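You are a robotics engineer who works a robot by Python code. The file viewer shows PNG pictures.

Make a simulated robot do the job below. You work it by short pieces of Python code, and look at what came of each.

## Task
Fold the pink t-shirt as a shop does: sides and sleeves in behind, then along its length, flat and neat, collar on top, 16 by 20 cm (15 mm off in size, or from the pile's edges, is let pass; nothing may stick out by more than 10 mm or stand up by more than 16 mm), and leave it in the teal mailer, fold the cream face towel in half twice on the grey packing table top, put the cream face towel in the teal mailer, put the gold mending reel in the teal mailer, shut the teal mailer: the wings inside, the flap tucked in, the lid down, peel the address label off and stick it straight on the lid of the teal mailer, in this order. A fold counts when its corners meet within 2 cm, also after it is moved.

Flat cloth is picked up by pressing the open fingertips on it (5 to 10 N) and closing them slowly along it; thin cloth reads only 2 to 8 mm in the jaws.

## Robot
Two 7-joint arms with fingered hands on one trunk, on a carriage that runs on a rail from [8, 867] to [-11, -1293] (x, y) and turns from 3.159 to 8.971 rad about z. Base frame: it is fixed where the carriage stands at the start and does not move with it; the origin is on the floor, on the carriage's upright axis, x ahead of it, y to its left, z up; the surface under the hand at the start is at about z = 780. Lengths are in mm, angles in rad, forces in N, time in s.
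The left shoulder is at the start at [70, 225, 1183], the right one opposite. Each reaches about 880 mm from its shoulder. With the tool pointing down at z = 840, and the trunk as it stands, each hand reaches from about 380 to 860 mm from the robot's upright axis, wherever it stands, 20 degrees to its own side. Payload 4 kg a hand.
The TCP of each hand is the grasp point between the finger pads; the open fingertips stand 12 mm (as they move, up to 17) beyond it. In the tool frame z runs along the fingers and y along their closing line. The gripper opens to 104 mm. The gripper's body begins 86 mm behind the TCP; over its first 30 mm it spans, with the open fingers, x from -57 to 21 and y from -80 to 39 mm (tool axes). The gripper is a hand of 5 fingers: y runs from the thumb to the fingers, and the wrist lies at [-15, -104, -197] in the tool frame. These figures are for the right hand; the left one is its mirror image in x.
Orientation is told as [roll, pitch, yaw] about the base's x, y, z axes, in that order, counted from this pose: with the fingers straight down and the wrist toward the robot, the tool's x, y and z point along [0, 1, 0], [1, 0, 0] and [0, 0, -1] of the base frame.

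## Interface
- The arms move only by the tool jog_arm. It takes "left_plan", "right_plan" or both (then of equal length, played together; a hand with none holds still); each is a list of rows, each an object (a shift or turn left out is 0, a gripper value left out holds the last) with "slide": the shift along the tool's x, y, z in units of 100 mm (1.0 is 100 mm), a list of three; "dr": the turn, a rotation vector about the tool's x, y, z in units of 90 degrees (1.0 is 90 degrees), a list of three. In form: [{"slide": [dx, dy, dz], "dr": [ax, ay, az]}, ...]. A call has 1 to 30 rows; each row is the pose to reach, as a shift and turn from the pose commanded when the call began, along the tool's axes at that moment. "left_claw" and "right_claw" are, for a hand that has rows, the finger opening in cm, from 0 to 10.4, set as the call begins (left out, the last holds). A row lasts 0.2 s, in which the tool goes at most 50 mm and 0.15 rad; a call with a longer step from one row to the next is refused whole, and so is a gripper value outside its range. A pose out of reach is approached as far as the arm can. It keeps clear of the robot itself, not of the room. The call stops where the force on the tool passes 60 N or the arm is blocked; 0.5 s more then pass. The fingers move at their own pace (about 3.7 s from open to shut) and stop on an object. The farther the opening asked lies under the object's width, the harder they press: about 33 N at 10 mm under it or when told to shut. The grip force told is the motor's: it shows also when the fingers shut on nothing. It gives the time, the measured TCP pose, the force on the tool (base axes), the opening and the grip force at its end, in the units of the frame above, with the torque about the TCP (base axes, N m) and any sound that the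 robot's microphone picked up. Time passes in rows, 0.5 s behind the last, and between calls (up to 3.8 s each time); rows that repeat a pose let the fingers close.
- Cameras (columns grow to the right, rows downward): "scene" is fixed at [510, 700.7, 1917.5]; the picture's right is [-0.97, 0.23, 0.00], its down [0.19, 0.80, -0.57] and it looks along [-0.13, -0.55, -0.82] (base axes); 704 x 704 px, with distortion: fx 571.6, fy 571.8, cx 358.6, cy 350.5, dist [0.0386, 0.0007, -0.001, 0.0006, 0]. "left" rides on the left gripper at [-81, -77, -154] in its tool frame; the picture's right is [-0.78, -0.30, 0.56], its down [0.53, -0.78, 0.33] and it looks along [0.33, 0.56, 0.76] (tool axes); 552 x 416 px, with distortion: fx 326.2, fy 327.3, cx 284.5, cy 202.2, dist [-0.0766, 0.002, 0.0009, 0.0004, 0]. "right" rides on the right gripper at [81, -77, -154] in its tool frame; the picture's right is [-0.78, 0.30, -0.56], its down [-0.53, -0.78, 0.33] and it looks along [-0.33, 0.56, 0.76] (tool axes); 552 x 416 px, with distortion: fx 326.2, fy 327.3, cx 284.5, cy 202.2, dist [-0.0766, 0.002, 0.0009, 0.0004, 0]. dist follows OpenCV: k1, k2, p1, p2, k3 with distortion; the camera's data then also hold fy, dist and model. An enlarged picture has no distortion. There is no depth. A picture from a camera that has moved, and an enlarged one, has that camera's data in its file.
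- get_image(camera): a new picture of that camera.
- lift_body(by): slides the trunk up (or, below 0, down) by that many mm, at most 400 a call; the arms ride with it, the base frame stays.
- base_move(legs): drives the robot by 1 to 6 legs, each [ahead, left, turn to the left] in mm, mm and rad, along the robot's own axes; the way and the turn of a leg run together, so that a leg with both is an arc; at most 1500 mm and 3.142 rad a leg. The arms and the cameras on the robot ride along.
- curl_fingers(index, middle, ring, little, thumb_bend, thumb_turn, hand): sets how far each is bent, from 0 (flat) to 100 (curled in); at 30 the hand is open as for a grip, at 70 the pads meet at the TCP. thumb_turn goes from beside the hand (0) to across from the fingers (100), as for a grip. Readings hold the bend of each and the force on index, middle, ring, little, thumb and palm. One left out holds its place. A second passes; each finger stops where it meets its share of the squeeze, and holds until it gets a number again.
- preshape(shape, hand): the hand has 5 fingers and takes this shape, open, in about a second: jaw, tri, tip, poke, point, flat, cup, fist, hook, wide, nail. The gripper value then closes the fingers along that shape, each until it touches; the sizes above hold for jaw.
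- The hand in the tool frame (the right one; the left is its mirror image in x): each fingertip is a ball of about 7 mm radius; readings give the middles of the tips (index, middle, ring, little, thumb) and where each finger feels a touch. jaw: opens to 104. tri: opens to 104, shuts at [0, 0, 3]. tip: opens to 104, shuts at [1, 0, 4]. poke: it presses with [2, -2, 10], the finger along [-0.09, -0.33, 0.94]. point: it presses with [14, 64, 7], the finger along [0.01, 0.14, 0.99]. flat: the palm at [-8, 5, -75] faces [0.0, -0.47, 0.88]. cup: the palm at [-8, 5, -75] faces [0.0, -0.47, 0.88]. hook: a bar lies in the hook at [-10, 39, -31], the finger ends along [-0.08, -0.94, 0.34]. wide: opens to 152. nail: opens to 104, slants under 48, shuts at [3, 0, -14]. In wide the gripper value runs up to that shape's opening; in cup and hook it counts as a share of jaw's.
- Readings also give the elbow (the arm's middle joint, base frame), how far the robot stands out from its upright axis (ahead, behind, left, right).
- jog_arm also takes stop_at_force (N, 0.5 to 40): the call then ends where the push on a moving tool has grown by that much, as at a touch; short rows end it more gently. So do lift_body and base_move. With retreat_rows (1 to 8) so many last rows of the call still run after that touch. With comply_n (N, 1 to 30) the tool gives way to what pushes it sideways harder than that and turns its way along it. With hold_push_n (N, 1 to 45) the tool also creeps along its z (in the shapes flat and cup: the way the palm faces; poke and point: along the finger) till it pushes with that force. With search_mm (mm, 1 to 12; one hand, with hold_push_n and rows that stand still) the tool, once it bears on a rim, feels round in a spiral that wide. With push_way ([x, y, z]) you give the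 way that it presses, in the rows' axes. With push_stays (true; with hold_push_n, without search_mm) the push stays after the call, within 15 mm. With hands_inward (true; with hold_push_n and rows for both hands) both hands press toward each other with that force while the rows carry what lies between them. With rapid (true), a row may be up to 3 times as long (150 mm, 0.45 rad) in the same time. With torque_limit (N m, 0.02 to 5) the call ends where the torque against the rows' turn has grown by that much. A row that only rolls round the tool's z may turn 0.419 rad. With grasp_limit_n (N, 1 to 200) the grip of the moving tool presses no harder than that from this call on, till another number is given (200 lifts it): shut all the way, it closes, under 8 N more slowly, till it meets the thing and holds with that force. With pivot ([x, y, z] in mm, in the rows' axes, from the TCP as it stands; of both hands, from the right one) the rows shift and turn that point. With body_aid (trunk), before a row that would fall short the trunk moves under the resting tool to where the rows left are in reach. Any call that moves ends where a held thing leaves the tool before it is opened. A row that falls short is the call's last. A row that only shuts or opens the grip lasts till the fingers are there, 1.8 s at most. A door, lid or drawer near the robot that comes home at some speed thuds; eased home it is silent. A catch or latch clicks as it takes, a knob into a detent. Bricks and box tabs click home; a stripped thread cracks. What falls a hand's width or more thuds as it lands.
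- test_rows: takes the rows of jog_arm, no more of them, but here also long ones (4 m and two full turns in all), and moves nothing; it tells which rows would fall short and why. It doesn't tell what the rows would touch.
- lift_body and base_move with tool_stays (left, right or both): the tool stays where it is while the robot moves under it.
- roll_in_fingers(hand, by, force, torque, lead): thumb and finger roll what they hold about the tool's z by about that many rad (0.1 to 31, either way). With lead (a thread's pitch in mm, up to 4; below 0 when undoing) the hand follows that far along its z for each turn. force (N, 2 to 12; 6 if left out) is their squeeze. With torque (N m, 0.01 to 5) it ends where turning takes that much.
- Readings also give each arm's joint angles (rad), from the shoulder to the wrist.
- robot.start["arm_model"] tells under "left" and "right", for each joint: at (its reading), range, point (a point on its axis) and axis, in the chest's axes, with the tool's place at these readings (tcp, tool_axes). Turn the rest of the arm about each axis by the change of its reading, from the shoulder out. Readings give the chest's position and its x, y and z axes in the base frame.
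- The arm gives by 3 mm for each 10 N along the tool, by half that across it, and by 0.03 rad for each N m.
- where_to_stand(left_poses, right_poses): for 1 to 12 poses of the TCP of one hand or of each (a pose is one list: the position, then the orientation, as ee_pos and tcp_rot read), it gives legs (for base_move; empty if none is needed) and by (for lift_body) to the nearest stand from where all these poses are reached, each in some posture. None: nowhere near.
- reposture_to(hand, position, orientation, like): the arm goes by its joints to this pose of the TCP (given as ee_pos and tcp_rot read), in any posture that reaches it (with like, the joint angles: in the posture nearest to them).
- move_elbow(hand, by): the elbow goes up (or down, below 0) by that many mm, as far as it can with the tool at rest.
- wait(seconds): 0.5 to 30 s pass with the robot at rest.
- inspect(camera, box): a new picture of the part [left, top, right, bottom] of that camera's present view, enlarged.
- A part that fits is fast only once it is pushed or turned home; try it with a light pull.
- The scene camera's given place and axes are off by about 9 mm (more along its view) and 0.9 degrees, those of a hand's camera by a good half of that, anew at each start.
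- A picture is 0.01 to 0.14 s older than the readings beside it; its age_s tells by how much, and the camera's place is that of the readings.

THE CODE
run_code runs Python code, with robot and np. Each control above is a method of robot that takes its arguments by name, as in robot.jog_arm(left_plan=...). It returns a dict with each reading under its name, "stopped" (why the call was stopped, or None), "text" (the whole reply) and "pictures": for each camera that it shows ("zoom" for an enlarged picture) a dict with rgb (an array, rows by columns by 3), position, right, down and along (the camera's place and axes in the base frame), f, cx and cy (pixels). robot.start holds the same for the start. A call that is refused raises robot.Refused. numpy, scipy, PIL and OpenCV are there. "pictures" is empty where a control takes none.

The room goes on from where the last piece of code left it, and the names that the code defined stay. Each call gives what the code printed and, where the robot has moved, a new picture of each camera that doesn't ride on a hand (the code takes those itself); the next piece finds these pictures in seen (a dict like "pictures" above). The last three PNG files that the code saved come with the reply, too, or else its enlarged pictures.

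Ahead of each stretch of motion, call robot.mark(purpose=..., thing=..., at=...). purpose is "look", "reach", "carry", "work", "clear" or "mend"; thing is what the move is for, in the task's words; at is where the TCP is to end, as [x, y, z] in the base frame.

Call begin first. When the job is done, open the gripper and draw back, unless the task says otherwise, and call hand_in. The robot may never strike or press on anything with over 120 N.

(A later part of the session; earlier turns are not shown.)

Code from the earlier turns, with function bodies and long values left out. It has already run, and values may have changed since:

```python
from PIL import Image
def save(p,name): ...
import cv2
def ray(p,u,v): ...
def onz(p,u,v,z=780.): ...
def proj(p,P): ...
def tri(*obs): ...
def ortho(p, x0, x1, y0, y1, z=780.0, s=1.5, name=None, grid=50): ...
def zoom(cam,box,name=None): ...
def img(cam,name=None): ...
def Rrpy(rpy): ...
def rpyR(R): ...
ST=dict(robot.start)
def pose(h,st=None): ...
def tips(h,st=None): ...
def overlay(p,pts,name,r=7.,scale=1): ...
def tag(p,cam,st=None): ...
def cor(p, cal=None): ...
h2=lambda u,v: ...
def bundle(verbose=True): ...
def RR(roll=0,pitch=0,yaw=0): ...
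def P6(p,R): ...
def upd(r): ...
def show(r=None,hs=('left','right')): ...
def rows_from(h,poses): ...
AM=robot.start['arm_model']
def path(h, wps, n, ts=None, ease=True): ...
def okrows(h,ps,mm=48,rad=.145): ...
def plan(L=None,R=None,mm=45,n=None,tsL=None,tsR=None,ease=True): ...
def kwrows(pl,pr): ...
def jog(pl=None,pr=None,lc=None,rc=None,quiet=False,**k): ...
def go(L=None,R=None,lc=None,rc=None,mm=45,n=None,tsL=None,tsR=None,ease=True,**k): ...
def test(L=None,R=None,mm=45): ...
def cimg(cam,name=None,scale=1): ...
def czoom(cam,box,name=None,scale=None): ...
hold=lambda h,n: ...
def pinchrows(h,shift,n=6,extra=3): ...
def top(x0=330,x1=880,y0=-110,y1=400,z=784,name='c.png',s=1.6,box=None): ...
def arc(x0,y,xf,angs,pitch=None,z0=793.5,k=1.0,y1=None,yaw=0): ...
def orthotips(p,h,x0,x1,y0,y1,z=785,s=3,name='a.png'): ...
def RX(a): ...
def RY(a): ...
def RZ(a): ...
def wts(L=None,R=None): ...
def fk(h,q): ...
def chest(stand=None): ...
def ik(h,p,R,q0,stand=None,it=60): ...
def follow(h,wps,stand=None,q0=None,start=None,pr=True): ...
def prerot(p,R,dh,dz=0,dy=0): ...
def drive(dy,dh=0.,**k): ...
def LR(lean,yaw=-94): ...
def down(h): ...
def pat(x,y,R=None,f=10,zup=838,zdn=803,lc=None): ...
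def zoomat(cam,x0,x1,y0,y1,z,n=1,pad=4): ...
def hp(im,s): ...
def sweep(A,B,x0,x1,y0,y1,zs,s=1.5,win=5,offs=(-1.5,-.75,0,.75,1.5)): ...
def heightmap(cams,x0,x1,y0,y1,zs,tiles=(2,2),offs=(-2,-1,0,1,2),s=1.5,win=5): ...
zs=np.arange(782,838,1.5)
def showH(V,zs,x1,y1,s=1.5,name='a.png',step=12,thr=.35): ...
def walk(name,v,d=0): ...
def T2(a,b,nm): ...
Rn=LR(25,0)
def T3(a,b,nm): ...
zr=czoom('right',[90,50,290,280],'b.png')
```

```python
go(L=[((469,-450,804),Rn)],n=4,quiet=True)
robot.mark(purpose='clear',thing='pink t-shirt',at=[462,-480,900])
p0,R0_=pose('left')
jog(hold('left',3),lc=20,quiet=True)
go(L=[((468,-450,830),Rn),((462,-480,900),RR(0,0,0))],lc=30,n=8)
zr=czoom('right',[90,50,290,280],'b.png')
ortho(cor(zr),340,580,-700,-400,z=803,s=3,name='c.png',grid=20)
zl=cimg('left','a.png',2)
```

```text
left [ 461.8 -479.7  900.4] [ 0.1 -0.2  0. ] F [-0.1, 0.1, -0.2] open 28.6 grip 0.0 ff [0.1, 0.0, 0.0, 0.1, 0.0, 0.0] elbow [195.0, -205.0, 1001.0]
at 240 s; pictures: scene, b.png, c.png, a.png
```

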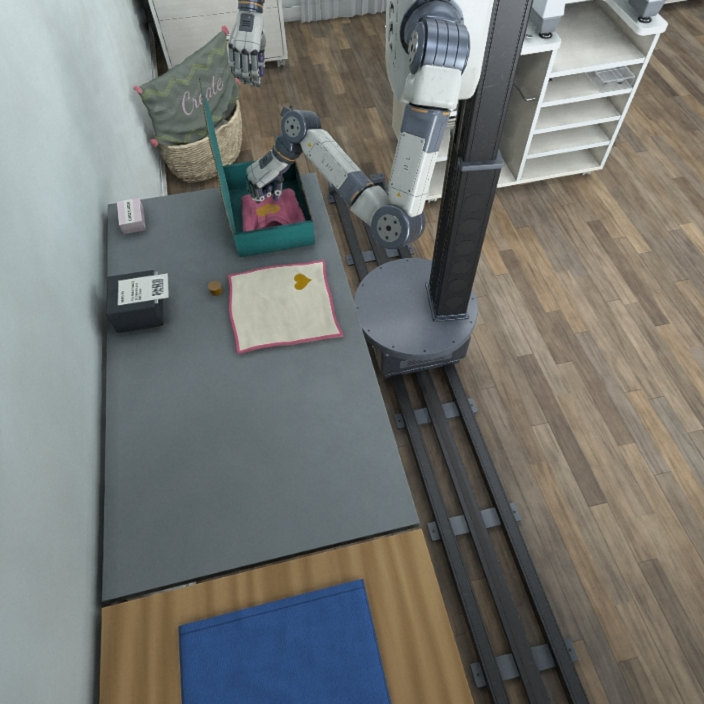

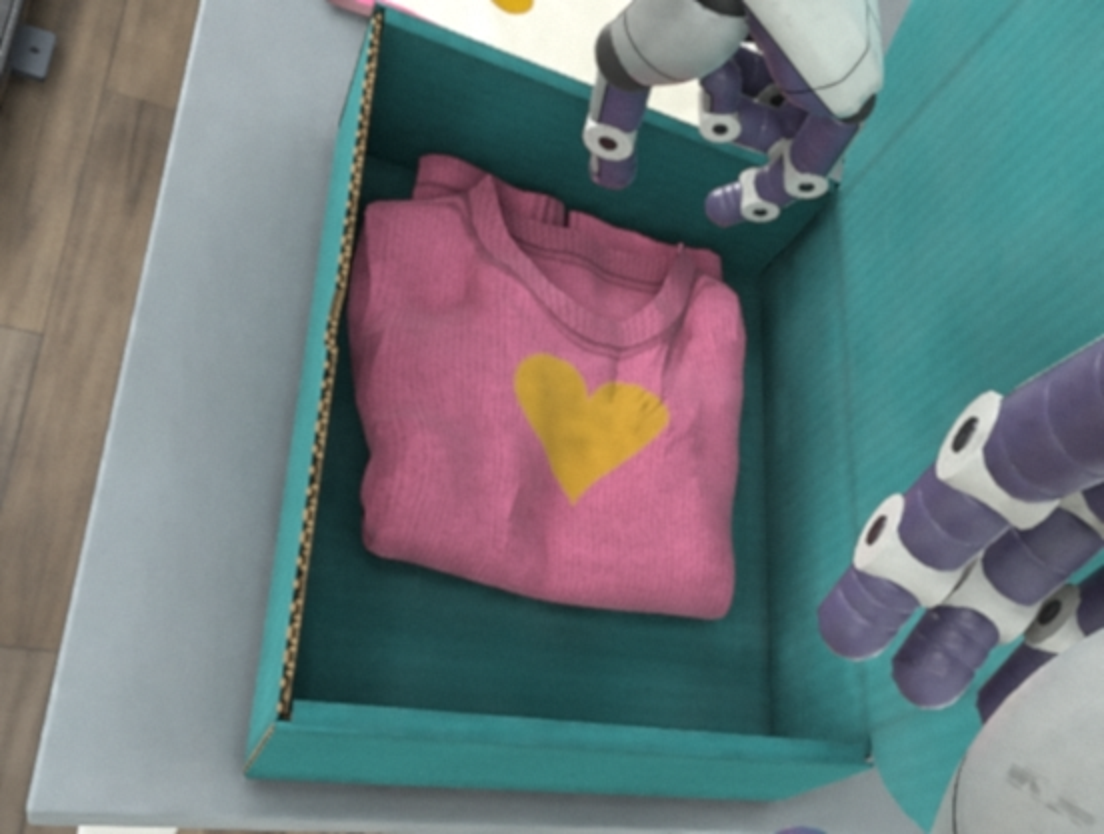

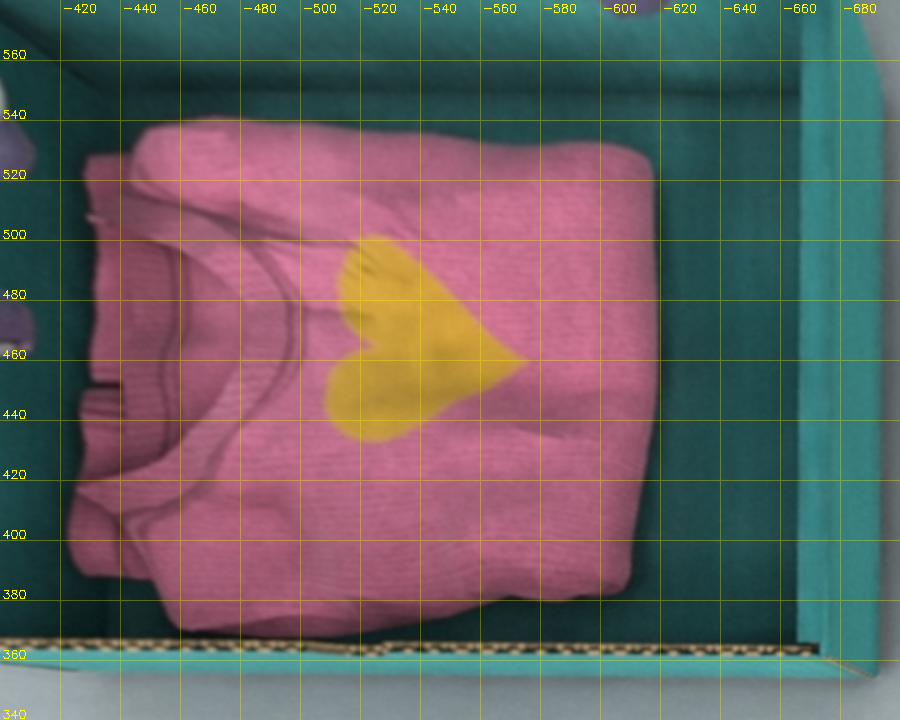

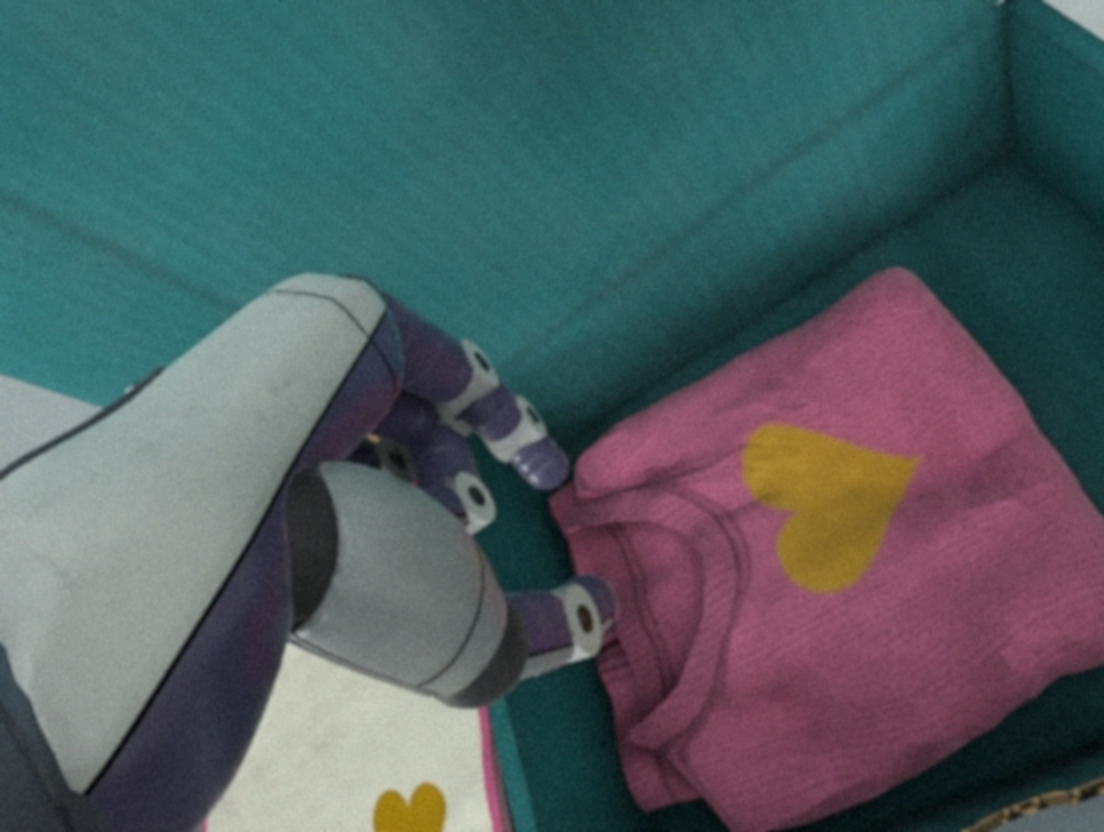

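```python
print(zs)
top(340,580,-700,-400,800,'c.png',3.5)
ortho(cor(zr),340,580,-700,-400,z=797,s=3.5,name='b.png',grid=20)
```

```text
[782.  783.5 785.  786.5 788.  789.5 791.  792.5 794.  795.5 797.  798.5 800.  801.5 803.  804.5 806.  807.5 809.  810.5 812.  813.5 815.  816.5 818.  819.5
 821.  822.5 824.  825.5 827.  828.5 830.  831.5 833.  834.5 836.  837.5]
at 240 s; pictures: c.png, b.png
```

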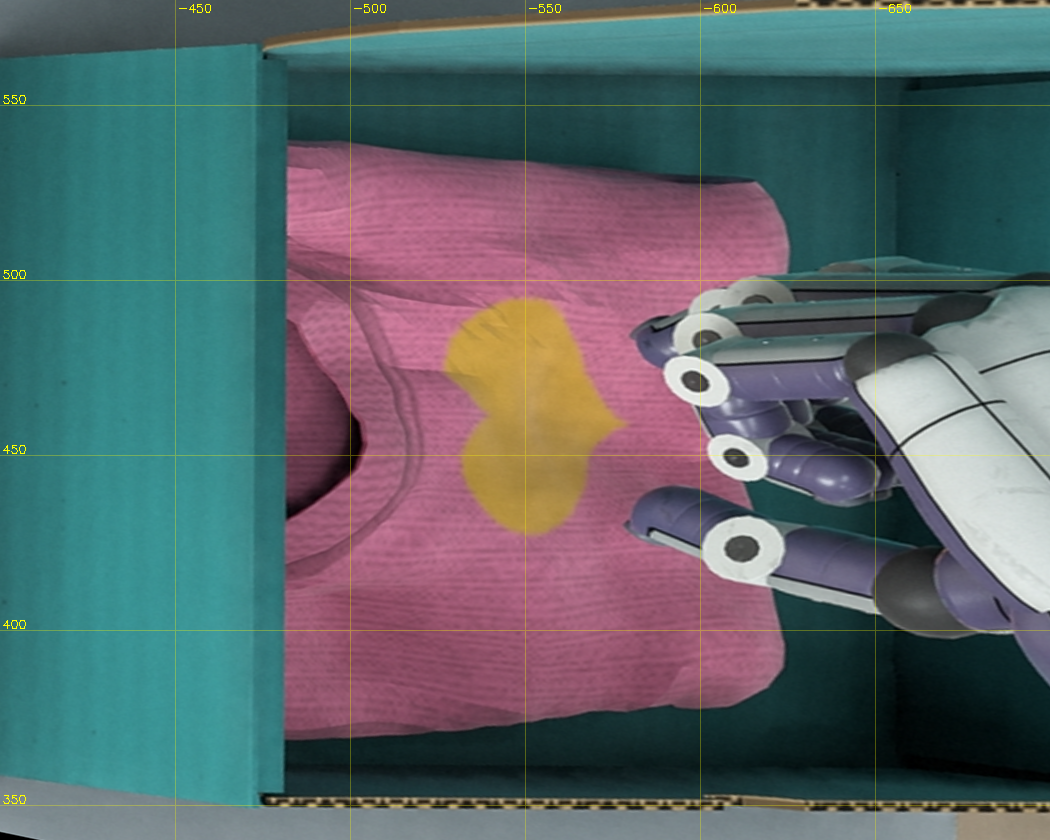

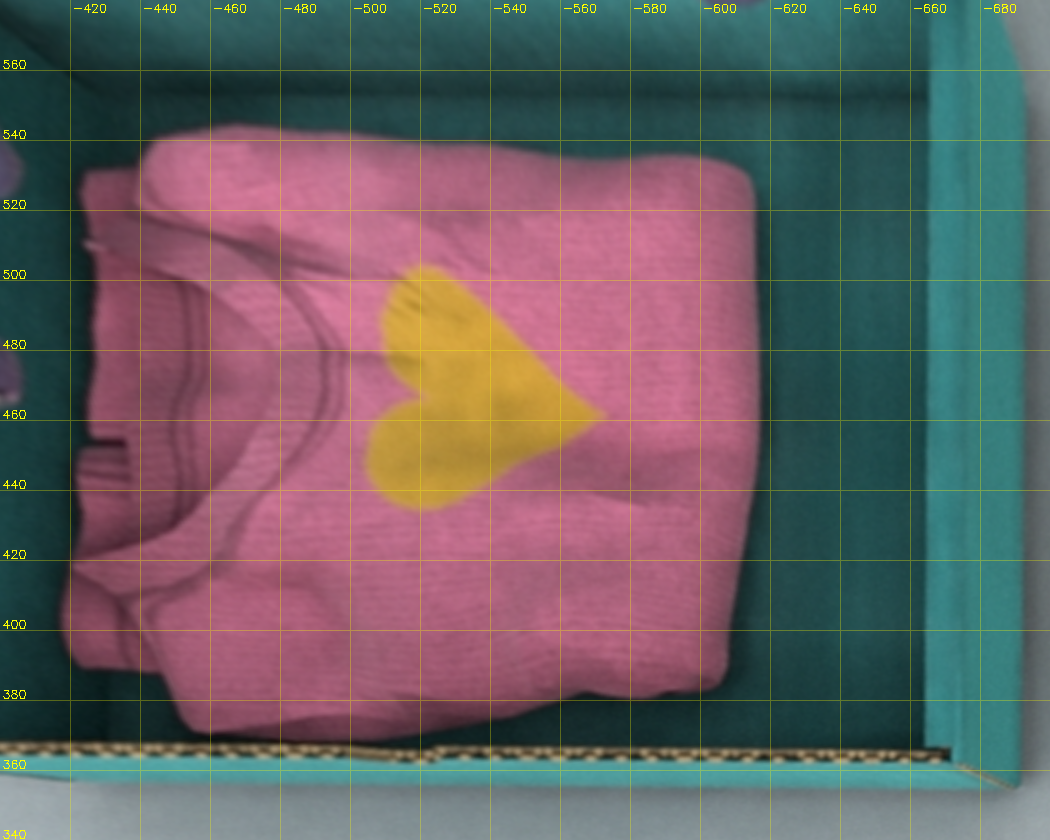

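```python
V=heightmap(('left','right'),366,546,-625,-421,zs,offs=(-1.5,0,1.5))
Hh,C=showH(V,zs,546,-421)
print(np.percentile(Hh[C>.4],[10,50,90,98,99.5]))
```

```text
{-1.5: 0.532, 0: 0.724, 1.5: 0.597}
   y -427 -439 -451 -463 -475 -487 -499 -511 -523 -535 -547 -559 -571 -583 -595 -607 -619
 540  791  795  795  804  804  803  801  800  803  803  803  803  803  798  804  803  804
 528  792  797  798  806  807  804  804  803  804  806  804  803  804  807  809  794  794
 516  794  797  800  800  800  800  804  809  812  812  810  810  813  815  815  794  794
 504  789  794  800  801  803  804  804  807  812  815  813  813  815  813  815  794  794
 492  791  785  786  801  804  804  804  807  810  813  813  812  812  812  812  794  792
 480    .  786  786  788  801  803  804  804  807  797  807  807  809  809  810  792  792
 468  792  788  789  791  803  806  806  806  806  803  801  801  803  806  807  791  791
 456  788  789  789    .  810  810  809  807  806  801  801  801  800  800  803  789  789
 444  789  788    .    .  810  812  810  810  812  812  810  809  804  803  803  791  791
 432    .  800  804  806  810  812  813  813  813  813  813  812  812  812  809  792  792
 420    .  803  804  804  807  810  813  813  815  815  813  813  813  813  794  794  794
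 408  794  798  801  801  803  800  806  830  815  816  816  816  822  822  798  797  824
 396  792  794  794  801  801  797  801    .  813  815  816  822  824  824  810    .    .
 384  789  792  792  798  804  803  803  827  815  800  801  804  807  809    .  800  801
 372    .    .    .    .  806  804  803  797  798  800  801  803  807  807    .    .    .
[792.5 804.5 813.5 816.5 824. ]
at 240 s; pictures: a.png
```

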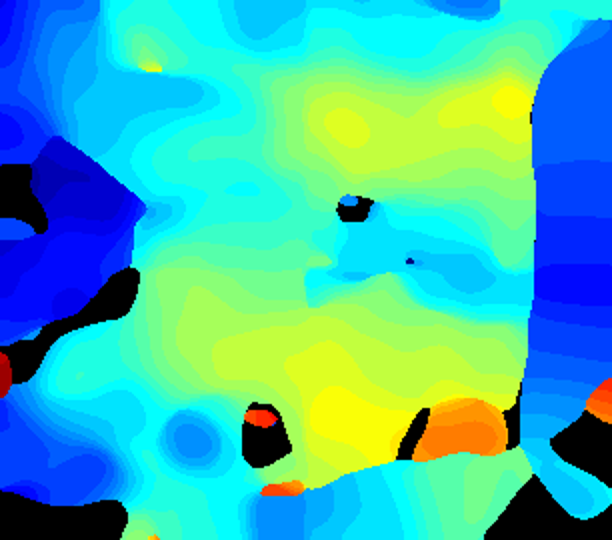

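```python
t=test(L=[((459,-578,850),RR(0,0,0)),((459,-578,803),RR(0,0,0))])
```

```text
5 every row is in reach
left fingertips at the last pose, as now bent (base frame): [[481.0, -579.0, 799.0], [455.0, -569.0, 850.0], [452.0, -553.0, 858.0], [450.0, -542.0, 864.0], [436.0, -578.0, 800.0]]
at 240 s; pictures: scene
```

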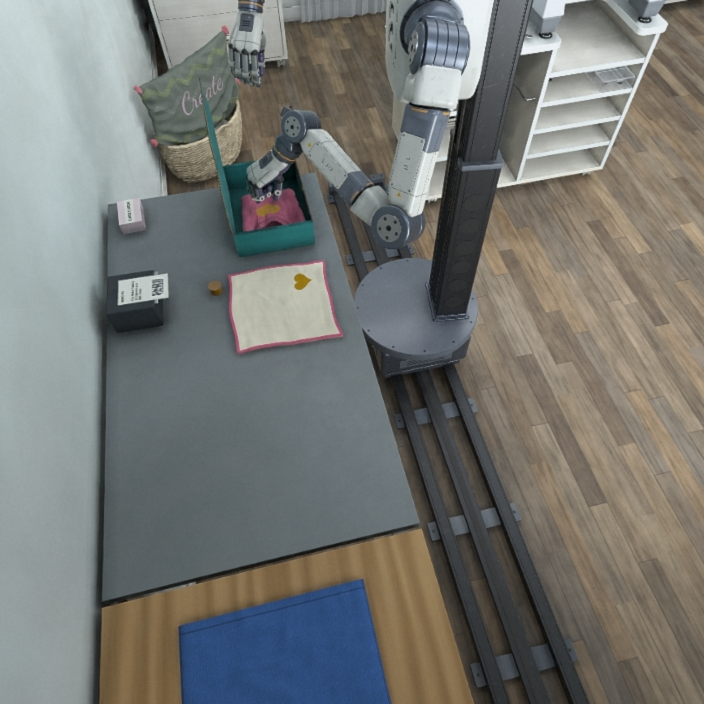

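```python
robot.mark(purpose='work',thing='pink t-shirt',at=[455,-585,798])
go(L=[((456,-560,862),RR()),((455,-585,840),RR())],lc=94,n=12,quiet=True)
print(tips('left')[[0,4]])
go(L=[((455,-585,802),RR())],n=4,quiet=True)
jog(hold('left',6),hold_push_n=13)
robot.mark(purpose='clear',thing='pink t-shirt',at=[458,-500,905])
go(L=[((455,-585,835),RR()),((458,-500,905),RR())],n=7)
V=heightmap(('left','right'),366,546,-625,-421,zs,offs=(0,))
Hh,C=showH(V,zs,546,-421)
print(np.percentile(Hh[C>.4],[10,50,90,98,99.5]))
zr=czoom('right',[90,50,290,280],'b.png')
ortho(cor(zr),340,580,-700,-400,z=797,s=3,name='c.png',grid=20)
```

```text
[[ 509.3 -584.2  836.1]
 [ 399.7 -585.   836.4]]
left [ 455.3 -586.5  799. ] [-0.5  0.2  0. ] F [-0.9, 0.8, 12.6] open 93.3 grip 0.0 ff [0.0, 0.0, 0.0, 0.1, 0.0, 0.0] elbow [192.9, -293.0, 977.0]
left [ 457.1 -499.5  899.8] [ 0.2  0.2 -0.1] F [0.0, 0.1, -0.1] open 94.2 grip 0.0 ff [0.0, 0.0, 0.1, 0.1, 0.0, 0.1] elbow [198.0, -224.0, 994.0]
{0: 0.749}
   y -427 -439 -451 -463 -475 -487 -499 -511 -523 -535 -547 -559 -571 -583 -595 -607 -619
 540  792  791  794  804  804  803  803  803  803  803  803  801  800  798  797  797  789
 528  789  792  795  803  807  804  806  806  806  807  804  803  801  800  801  788  788
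 516  792  794  795  798  798  801  804  807  807  807  807  806  804  801  804  788  788
 504  791  792  798  800  800  803  804  807  806  804  804  806  804  801  804  788  788
 492  782  782  782  801  801  803  803  806  806  804  801  804  806  806  807  788  789
 480  782  782  782  785  800  801  801  803  804  806  803  804  806  806  807  789  789
 468  785  786  786  788  801  803  804  804  804  804  803  801  803  804  806  789  789
 456  786  786  786  810  806  807  806  806  806  803  801  800  800  800  804  789  789
 444    .    .    .  804  806  807  807  807  807  804  801  801  801  803  804  789  789
 432    .    .    .  801  806  809  809  810  809  815  803  804  806  806  806  789  789
 420    .    .    .  800  804  807  810  810  809  809  806  806  804  803  804  788  788
 408    .    .  837    .  801  804  807  809  810  810  809  807  804  803  803  788  788
 396  792  791  789    .  804  798  804    .  810  812  812  812  812  807  804  789  789
 384  788  788  789  798  806  804  803  807  812  810  800  800  801  801  795  792  827
 372    .    .    .  806  809  804  819  798  801  803  801  800  801  801  797  795  831
[788.  803.  807.5 812.  827. ]
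at 248 s; pictures: scene, a.png, b.png, c.png
```

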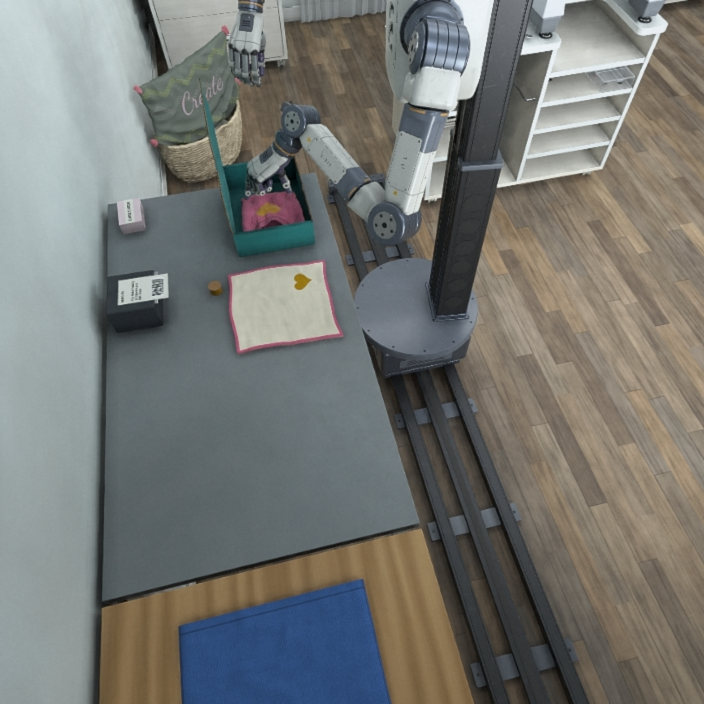

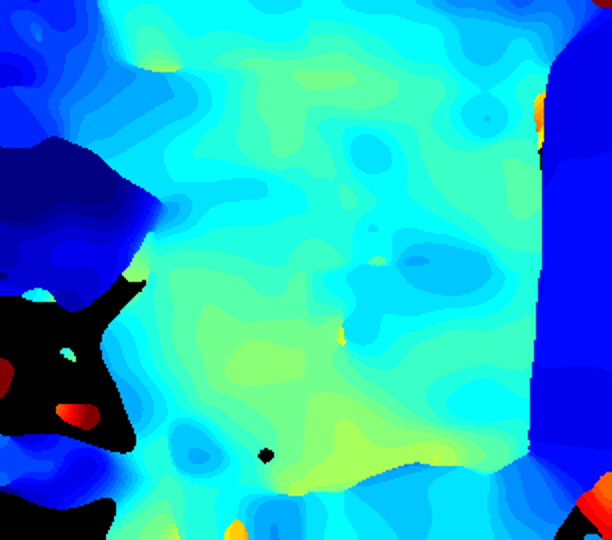

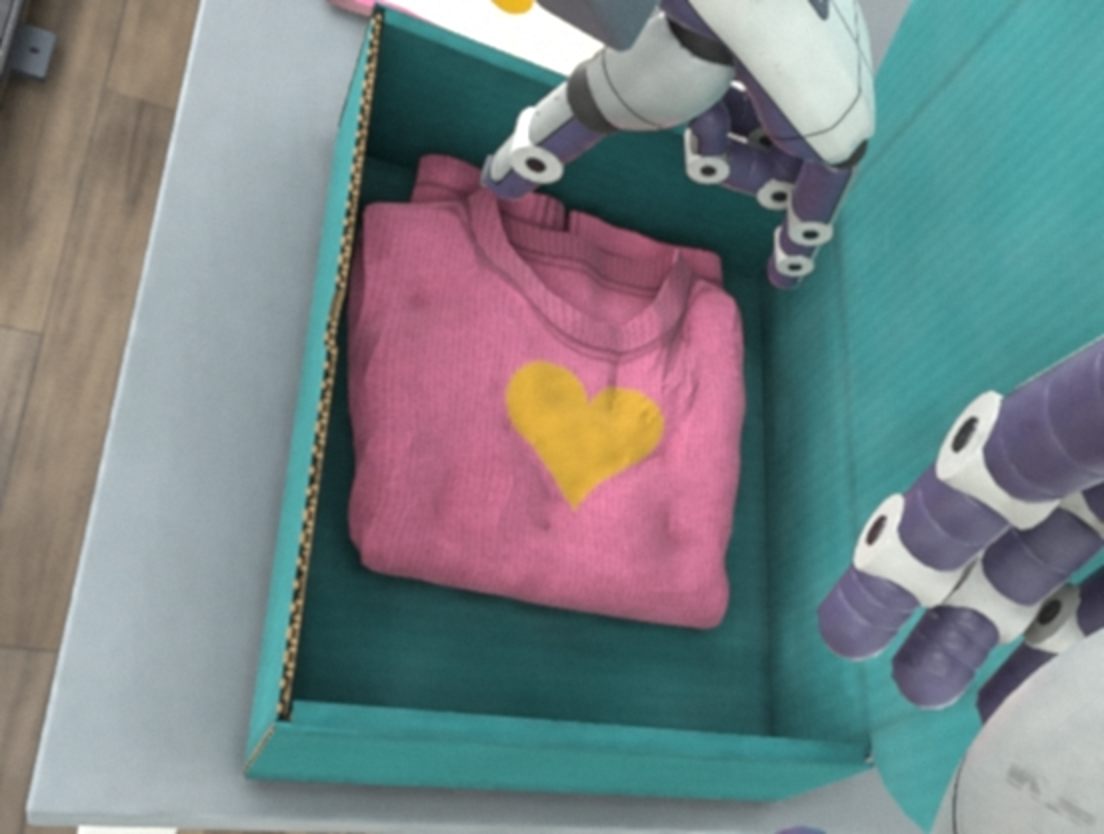

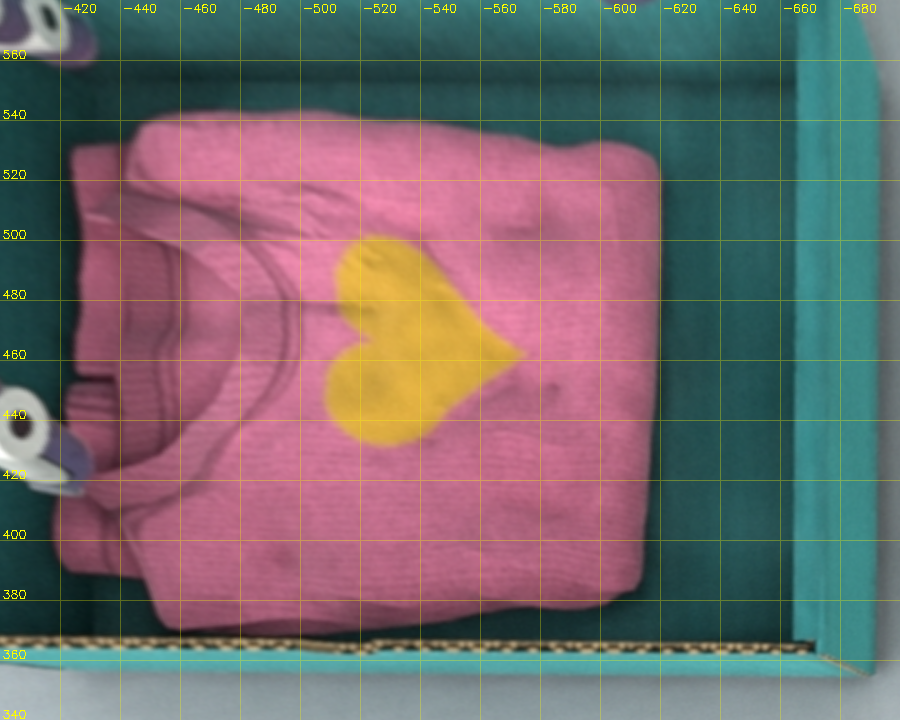

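```python
def orthox(p,y0,y1,z0,z1,x=563,s=3,name='a.png',grid=25):
    ys=y1-np.arange(int((y1-y0)*s))/s; zs_=z1-np.arange(int((z1-z0)*s))/s
    Y,Z=np.meshgrid(ys,zs_); P=np.stack([np.full(Y.size,x,float),Y.ravel(),Z.ravel()],1)
    uv,_=proj(p,P); mx=uv[:,0].reshape(Y.shape).astype(np.float32); my=uv[:,1].reshape(Y.shape).astype(np.float32)
    im=cv2.remap(p['rgb'],mx,my,cv2.INTER_CUBIC)
    for y in np.arange(np.ceil(y0/grid)*grid,y1,grid):
        u=int((y1-y)*s); im[:,u]=(im[:,u]*.5+np.array([127,127,0])).astype(np.uint8); cv2.putText(im,str(int(y)),(u+2,12),0,.4,(255,255,0))
    for z in np.arange(np.ceil(z0/grid)*grid,z1,grid):
        v=min(im.shape[0]-1,int((z1-z)*s)); im[v]=(im[v]*.5+np.array([127,127,0])).astype(np.uint8); cv2.putText(im,str(int(z)),(2,v-2),0,.4,(255,255,0))
    Image.fromarray(im).save(name); return im
pr=cimg('right','b.png',2)
orthox(cor(pr),-780,-320,840,1150,s=2.2,name='a.png');
```

```text
at 248 s; pictures: b.png, a.png
```

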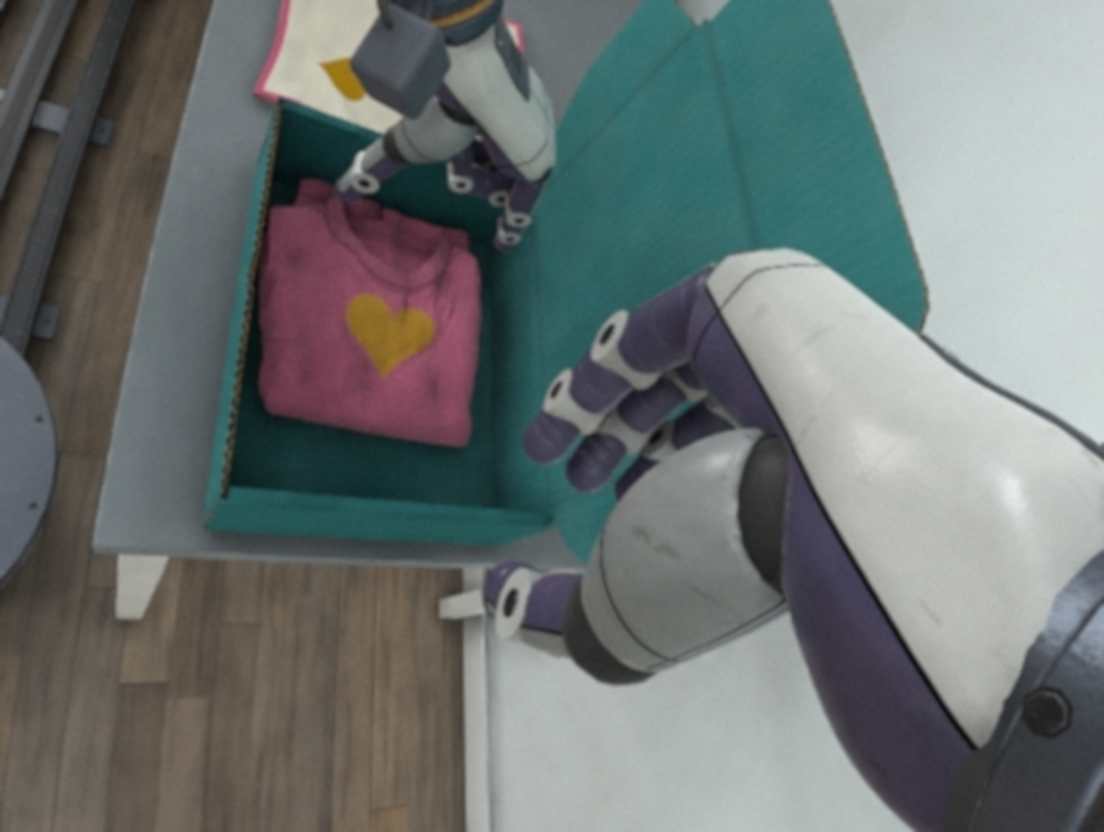

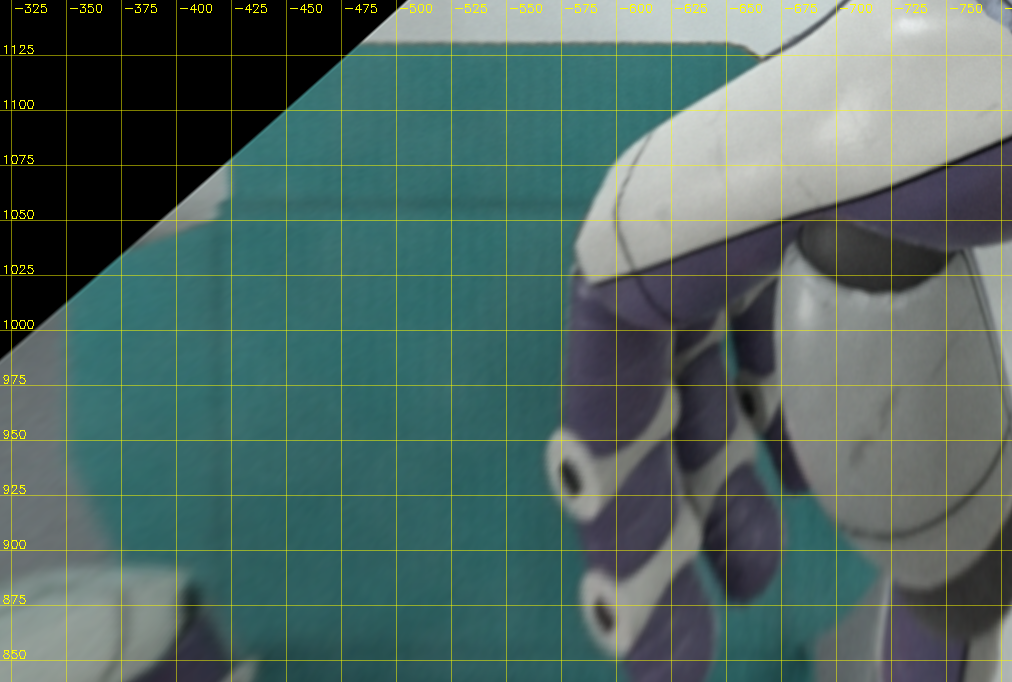

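```python
print([j['range'] for j in AM['left']['joints']] if 'joints' in AM['left'] else AM['left'])
print(ST['left_joint angles'],ST['right_joint angles'],ST['chest position'],ST['robot x, y, heading'],ST['trunk travel left (down, up)'],ST['stands out'])
def foldw(x,yw,y0=-330,y1=-118):
    # lean<0: top of hand toward +y
    return [((x,y0,793),LR(0,yw)),((x,y0+45,850),LR(-12,yw)),((x,y0+110,880),LR(-28,yw)),((x,y1,830),LR(-42,yw))]
print(LR(-40,0)[:,2])
for yw in (70,80,90):
    w=wts(foldw(555,-yw),foldw(385,yw))
```

```text
{'at': [1.15017, 0.17104, -0.94963, 1.55788, 0.50824, -1.72194, 0.94248], 'range': [[-1.15192, 2.96706], [-0.40143, 2.56563], [-2.56563, 2.56563], [0.03491, 2.51327], [-2.86234, 2.86234], [-2.00713, 2.00713], [-3.00197, 3.00197]], 'point': [[70.0, 155.0, 0.0], [70.0, 225.0, 0.0], [161.7, 242.4, -41.0], [383.1, 266.8, -127.3], [439.4, 188.6, -87.4], [521.1, 14.7, 14.8], [554.2, 14.8, -29.2]], 'axis': [[0.0, -1.0, 0.0], [0.4082, 0.0, 0.9129], [-0.8996, -0.1702, 0.4023], [-0.2415, -0.5735, -0.7828], [-0.3755, 0.7991, -0.4696], [-0.6464, -0.5888, -0.4852], [-0.6001, -0.0003, 0.7999]], 'slides': [False, False, False, False, False, False, False], 'tcp': [625.2, -0.2, -182.6], 'tool_axes': [[-0.0012, 1.0, -0.0005], [1.0, 0.0012, -0.0022], [-0.0022, -0.0005, -1.0]]}
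[0.222, 0.393, -0.747, 2.1, -0.079, -1.602, 0.942] [1.141, 0.984, -1.169, 2.1, 1.541, -1.091, -0.246] [-5.2, -540.8, 1302.2] [-3.7, -542.1, -0.15] [-797.0, 143.0] [510.0, 350.0, 1630.0, 980.0]
[ 0.  -0.6 -0.8]
legs: [[-41.9, 302.6, 0.0]] by: -300.0
legs: [[-44.7, 323.1, 0.0]] by: -300.0
legs: [[-44.7, 323.1, 0.0]] by: -300.0
at 248 s; pictures: scene
```

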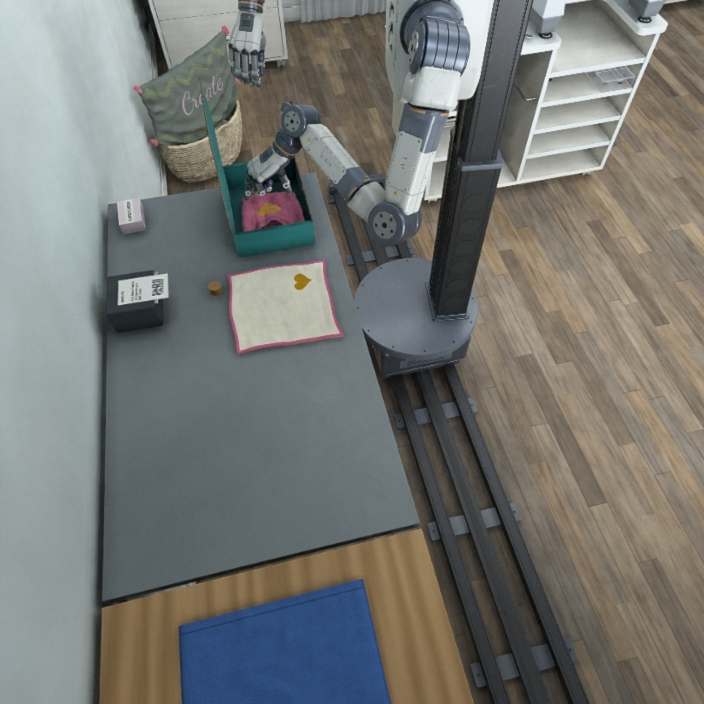

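```python
import copy
for h in ('left','right'):
    AM[h]['range'][3][1]=2.13
def search(Lw,Rw,ys,hds,zs_):
    res=[]
    for y in ys:
        for hd in hds:
            for z in zs_:
                st=(y,hd,z); e=[];el=[]
                for h,w in (('left',Lw),('right',Rw)):
                    if w is None: continue
                    o=follow(h,w,st,pr=False); e.append(max(x[1] for x in o)); el.append(min(x[2][3][2] for x in o))
                res.append((max(e),st,np.round(e,1).tolist(),np.round(el).tolist()))
    res.sort(key=lambda t:t[0])
    for t in res[:14]: print(t[1:],)
    return res
import time; t0=time.time()
res=search(foldw(555,-80),foldw(385,80),(-300,-230,-160),(-0.15,0.1),(1100,1200,1300)); print(time.time()-t0)
```

```text
((-160, -0.15, 1300), [0.0, 0.0], [1021.0, 1104.0])
((-160, -0.15, 1200), [0.0, 0.0], [931.0, 1052.0])
((-230, 0.1, 1300), [0.0, 0.0], [1052.0, 1097.0])
((-230, -0.15, 1200), [0.0, 0.0], [945.0, 1031.0])
((-230, -0.15, 1100), [0.0, 0.0], [854.0, 972.0])
((-300, 0.1, 1200), [0.0, 0.0], [963.0, 1034.0])
((-230, -0.15, 1300), [0.0, 0.0], [1034.0, 1093.0])
((-300, 0.1, 1300), [1.2, 0.0], [1059.0, 1092.0])
((-160, -0.15, 1100), [0.0, 20.0], [840.0, 990.0])
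((-230, 0.1, 1200), [0.0, 61.9], [947.0, 1055.0])
((-160, 0.1, 1300), [75.5, 0.0], [1046.0, 1090.0])
((-160, 0.1, 1200), [0.0, 102.4], [938.0, 1078.0])
((-300, 0.1, 1100), [0.0, 104.1], [873.0, 977.0])
((-300, -0.15, 1100), [0.0, 130.5], [873.0, 958.0])
1.6225593090057373
at 248 s; pictures: none, as the robot has not moved
```

```python
st=(-215,-0.15,1302)
o=follow('left',[((555,-320,860),LR(0,-85))]+foldw(555,-85),st)
o=follow('right',[((385,-320,860),LR(0,85))]+foldw(385,85),st)
top(320,680,-420,-40,785.5,'c.png',2.4);
```

```text
left [ 555 -320  860] err 0.0 q [0.81, 0.27, -1.05, 1.23, 1.19, -1.01, -0.68] elb [ 357.   32. 1080.] wr [ 561. -215. 1057.]
left [ 555 -330  793] err 0.0 q [0.77, 0.17, -1.06, 1.0, 1.22, -0.89, -0.84] elb [ 345.    1. 1065.] wr [ 561. -225.  990.]
left [ 555 -285  850] err 0.0 q [0.68, 0.38, -0.92, 1.26, 1.42, -0.91, -0.95] elb [ 327.   75. 1059.] wr [ 561. -141. 1021.]
left [ 555 -220  880] err 0.0 q [0.52, 0.51, -0.68, 1.31, 1.79, -0.97, -1.32] elb [ 286.  125. 1047.] wr [ 561.  -34. 1005.]
left [ 555 -118  830] err 0.0 q [0.44, 0.48, -0.44, 0.88, 2.09, -1.32, -1.84] elb [ 268.  123. 1033.] wr [561.  92. 906.]
right [ 385 -320  860] err 0.0 q [0.84, 0.7, -1.42, 1.83, 1.33, -0.85, -0.66] elb [ 206. -680. 1122.] wr [ 391. -425. 1057.]
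right [ 385 -330  793] err 0.0 q [0.75, 0.66, -1.44, 1.66, 1.36, -0.76, -0.83] elb [ 196. -666. 1097.] wr [ 391. -435.  990.]
right [ 385 -285  850] err 0.0 q [0.88, 0.51, -1.48, 1.81, 1.07, -1.05, -0.38] elb [ 247. -630. 1109.] wr [ 391. -347. 1065.]
right [ 385 -220  880] err 0.0 q [1.0, 0.18, -1.55, 1.69, 0.98, -1.39, -0.13] elb [ 309. -530. 1119.] wr [ 391. -220. 1104.]
right [ 385 -118  830] err 0.0 q [0.95, -0.31, -1.69, 1.11, 0.93, -1.47, -0.14] elb [ 307. -366. 1115.] wr [ 391.  -64. 1047.]
at 248 s; pictures: c.png
```

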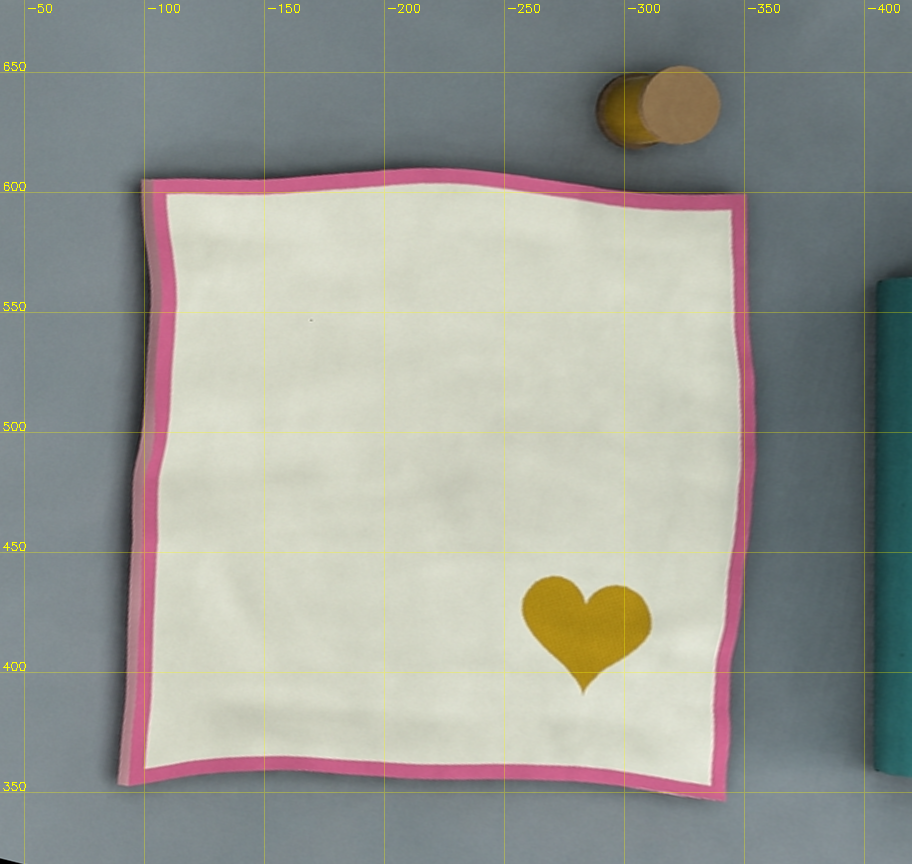

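```python
robot.mark(purpose='reach',thing='cream face towel',at=[555,-325,835])
r=upd(robot.preshape(shape='jaw',hand='left'))
drive(345)
RL0=LR(0,-87); RR0=LR(0,87)
Lw=[((520,-250,880),LR(0,-55)),((555,-322,825),RL0)]
Rw=[((395,-335,930),LR(0,78)),((386,-320,825),RR0)]
t=test(Lw,Rw)
```

```text
left [ 460.5 -151.6  899.4] [ 0.3  0.2 -0.1] F [0.0, 0.1, 0.0] open 104.0 grip 0.0 ff [0.0, 0.0, 0.0, 0.0, 0.0, 0.0] elbow [202.0, 124.0, 994.0]
right [ 421.7 -384.4 1070.9] [ 0.2  0.  64.6] F [-0.1, -0.2, 0.0] open 29.4 grip 0.1 ff [0.0, 0.0, 0.0, 0.1, 0.1, 0.0] elbow [180.0, -722.0, 1225.0]
[-1.9, -192.2, 1302.2] [-2.5, -190.5, -0.146]
14 every row is in reach
left fingertips at the last pose, as now bent (base frame): [[552.0, -381.0, 822.0], [569.0, -380.0, 821.0], [586.0, -379.0, 825.0], [601.0, -376.0, 844.0], [552.0, -263.0, 823.0]]
right fingertips at the last pose, as now bent (base frame): [[381.0, -297.0, 821.0], [398.0, -298.0, 821.0], [414.0, -299.0, 825.0], [429.0, -297.0, 837.0], [385.0, -343.0, 822.0]]
at 251 s; pictures: scene
```

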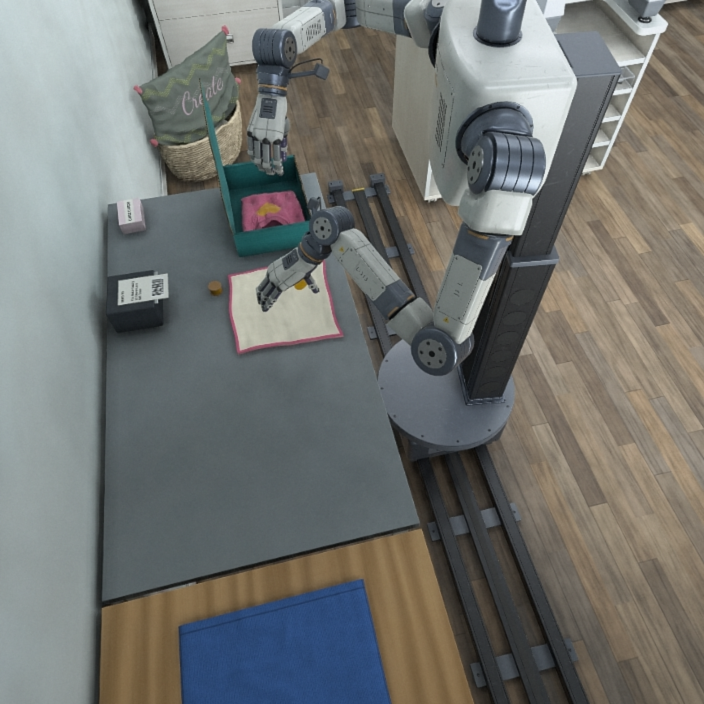

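```python
Lw=[((525,-225,875),LR(0,-55)),((555,-298,826),RL0)]
Rw=[((395,-330,930),LR(0,78)),((386,-312,826),RR0)]
go(Lw,Rw,lc=24,rc=24,n=15)
print(tips('left')); print(tips('right'))
pr=cimg('right','a.png',2); pl_=cimg('left','b.png',2)
```

```text
left [ 554.8 -297.6  826.2] [  0.    0.1 -86.8] F [-0.2, 0.4, -0.2] open 24.0 grip 0.0 ff [0.0, 0.1, 0.0, 0.1, 0.1, 0.0] elbow [346.0, 38.0, 1066.0]
right [ 385.  -311.5  826.3] [ 0.2  0.1 86.8] F [-0.1, -0.1, 0.0] open 24.5 grip 0.1 ff [0.0, 0.1, 0.1, 0.0, 0.1, 0.0] elbow [199.0, -654.0, 1113.0]
[[ 549.8 -317.3  822.1]
 [ 567.1 -315.6  822. ]
 [ 582.  -315.5  826.1]
 [ 598.5 -317.1  837.3]
 [ 553.1 -277.5  822.5]]
[[ 379.8 -292.1  822.2]
 [ 397.7 -293.2  821.8]
 [ 412.8 -293.1  826.2]
 [ 427.8 -292.1  838.4]
 [ 384.1 -331.5  823.5]]
at 255 s; pictures: scene, a.png, b.png
```

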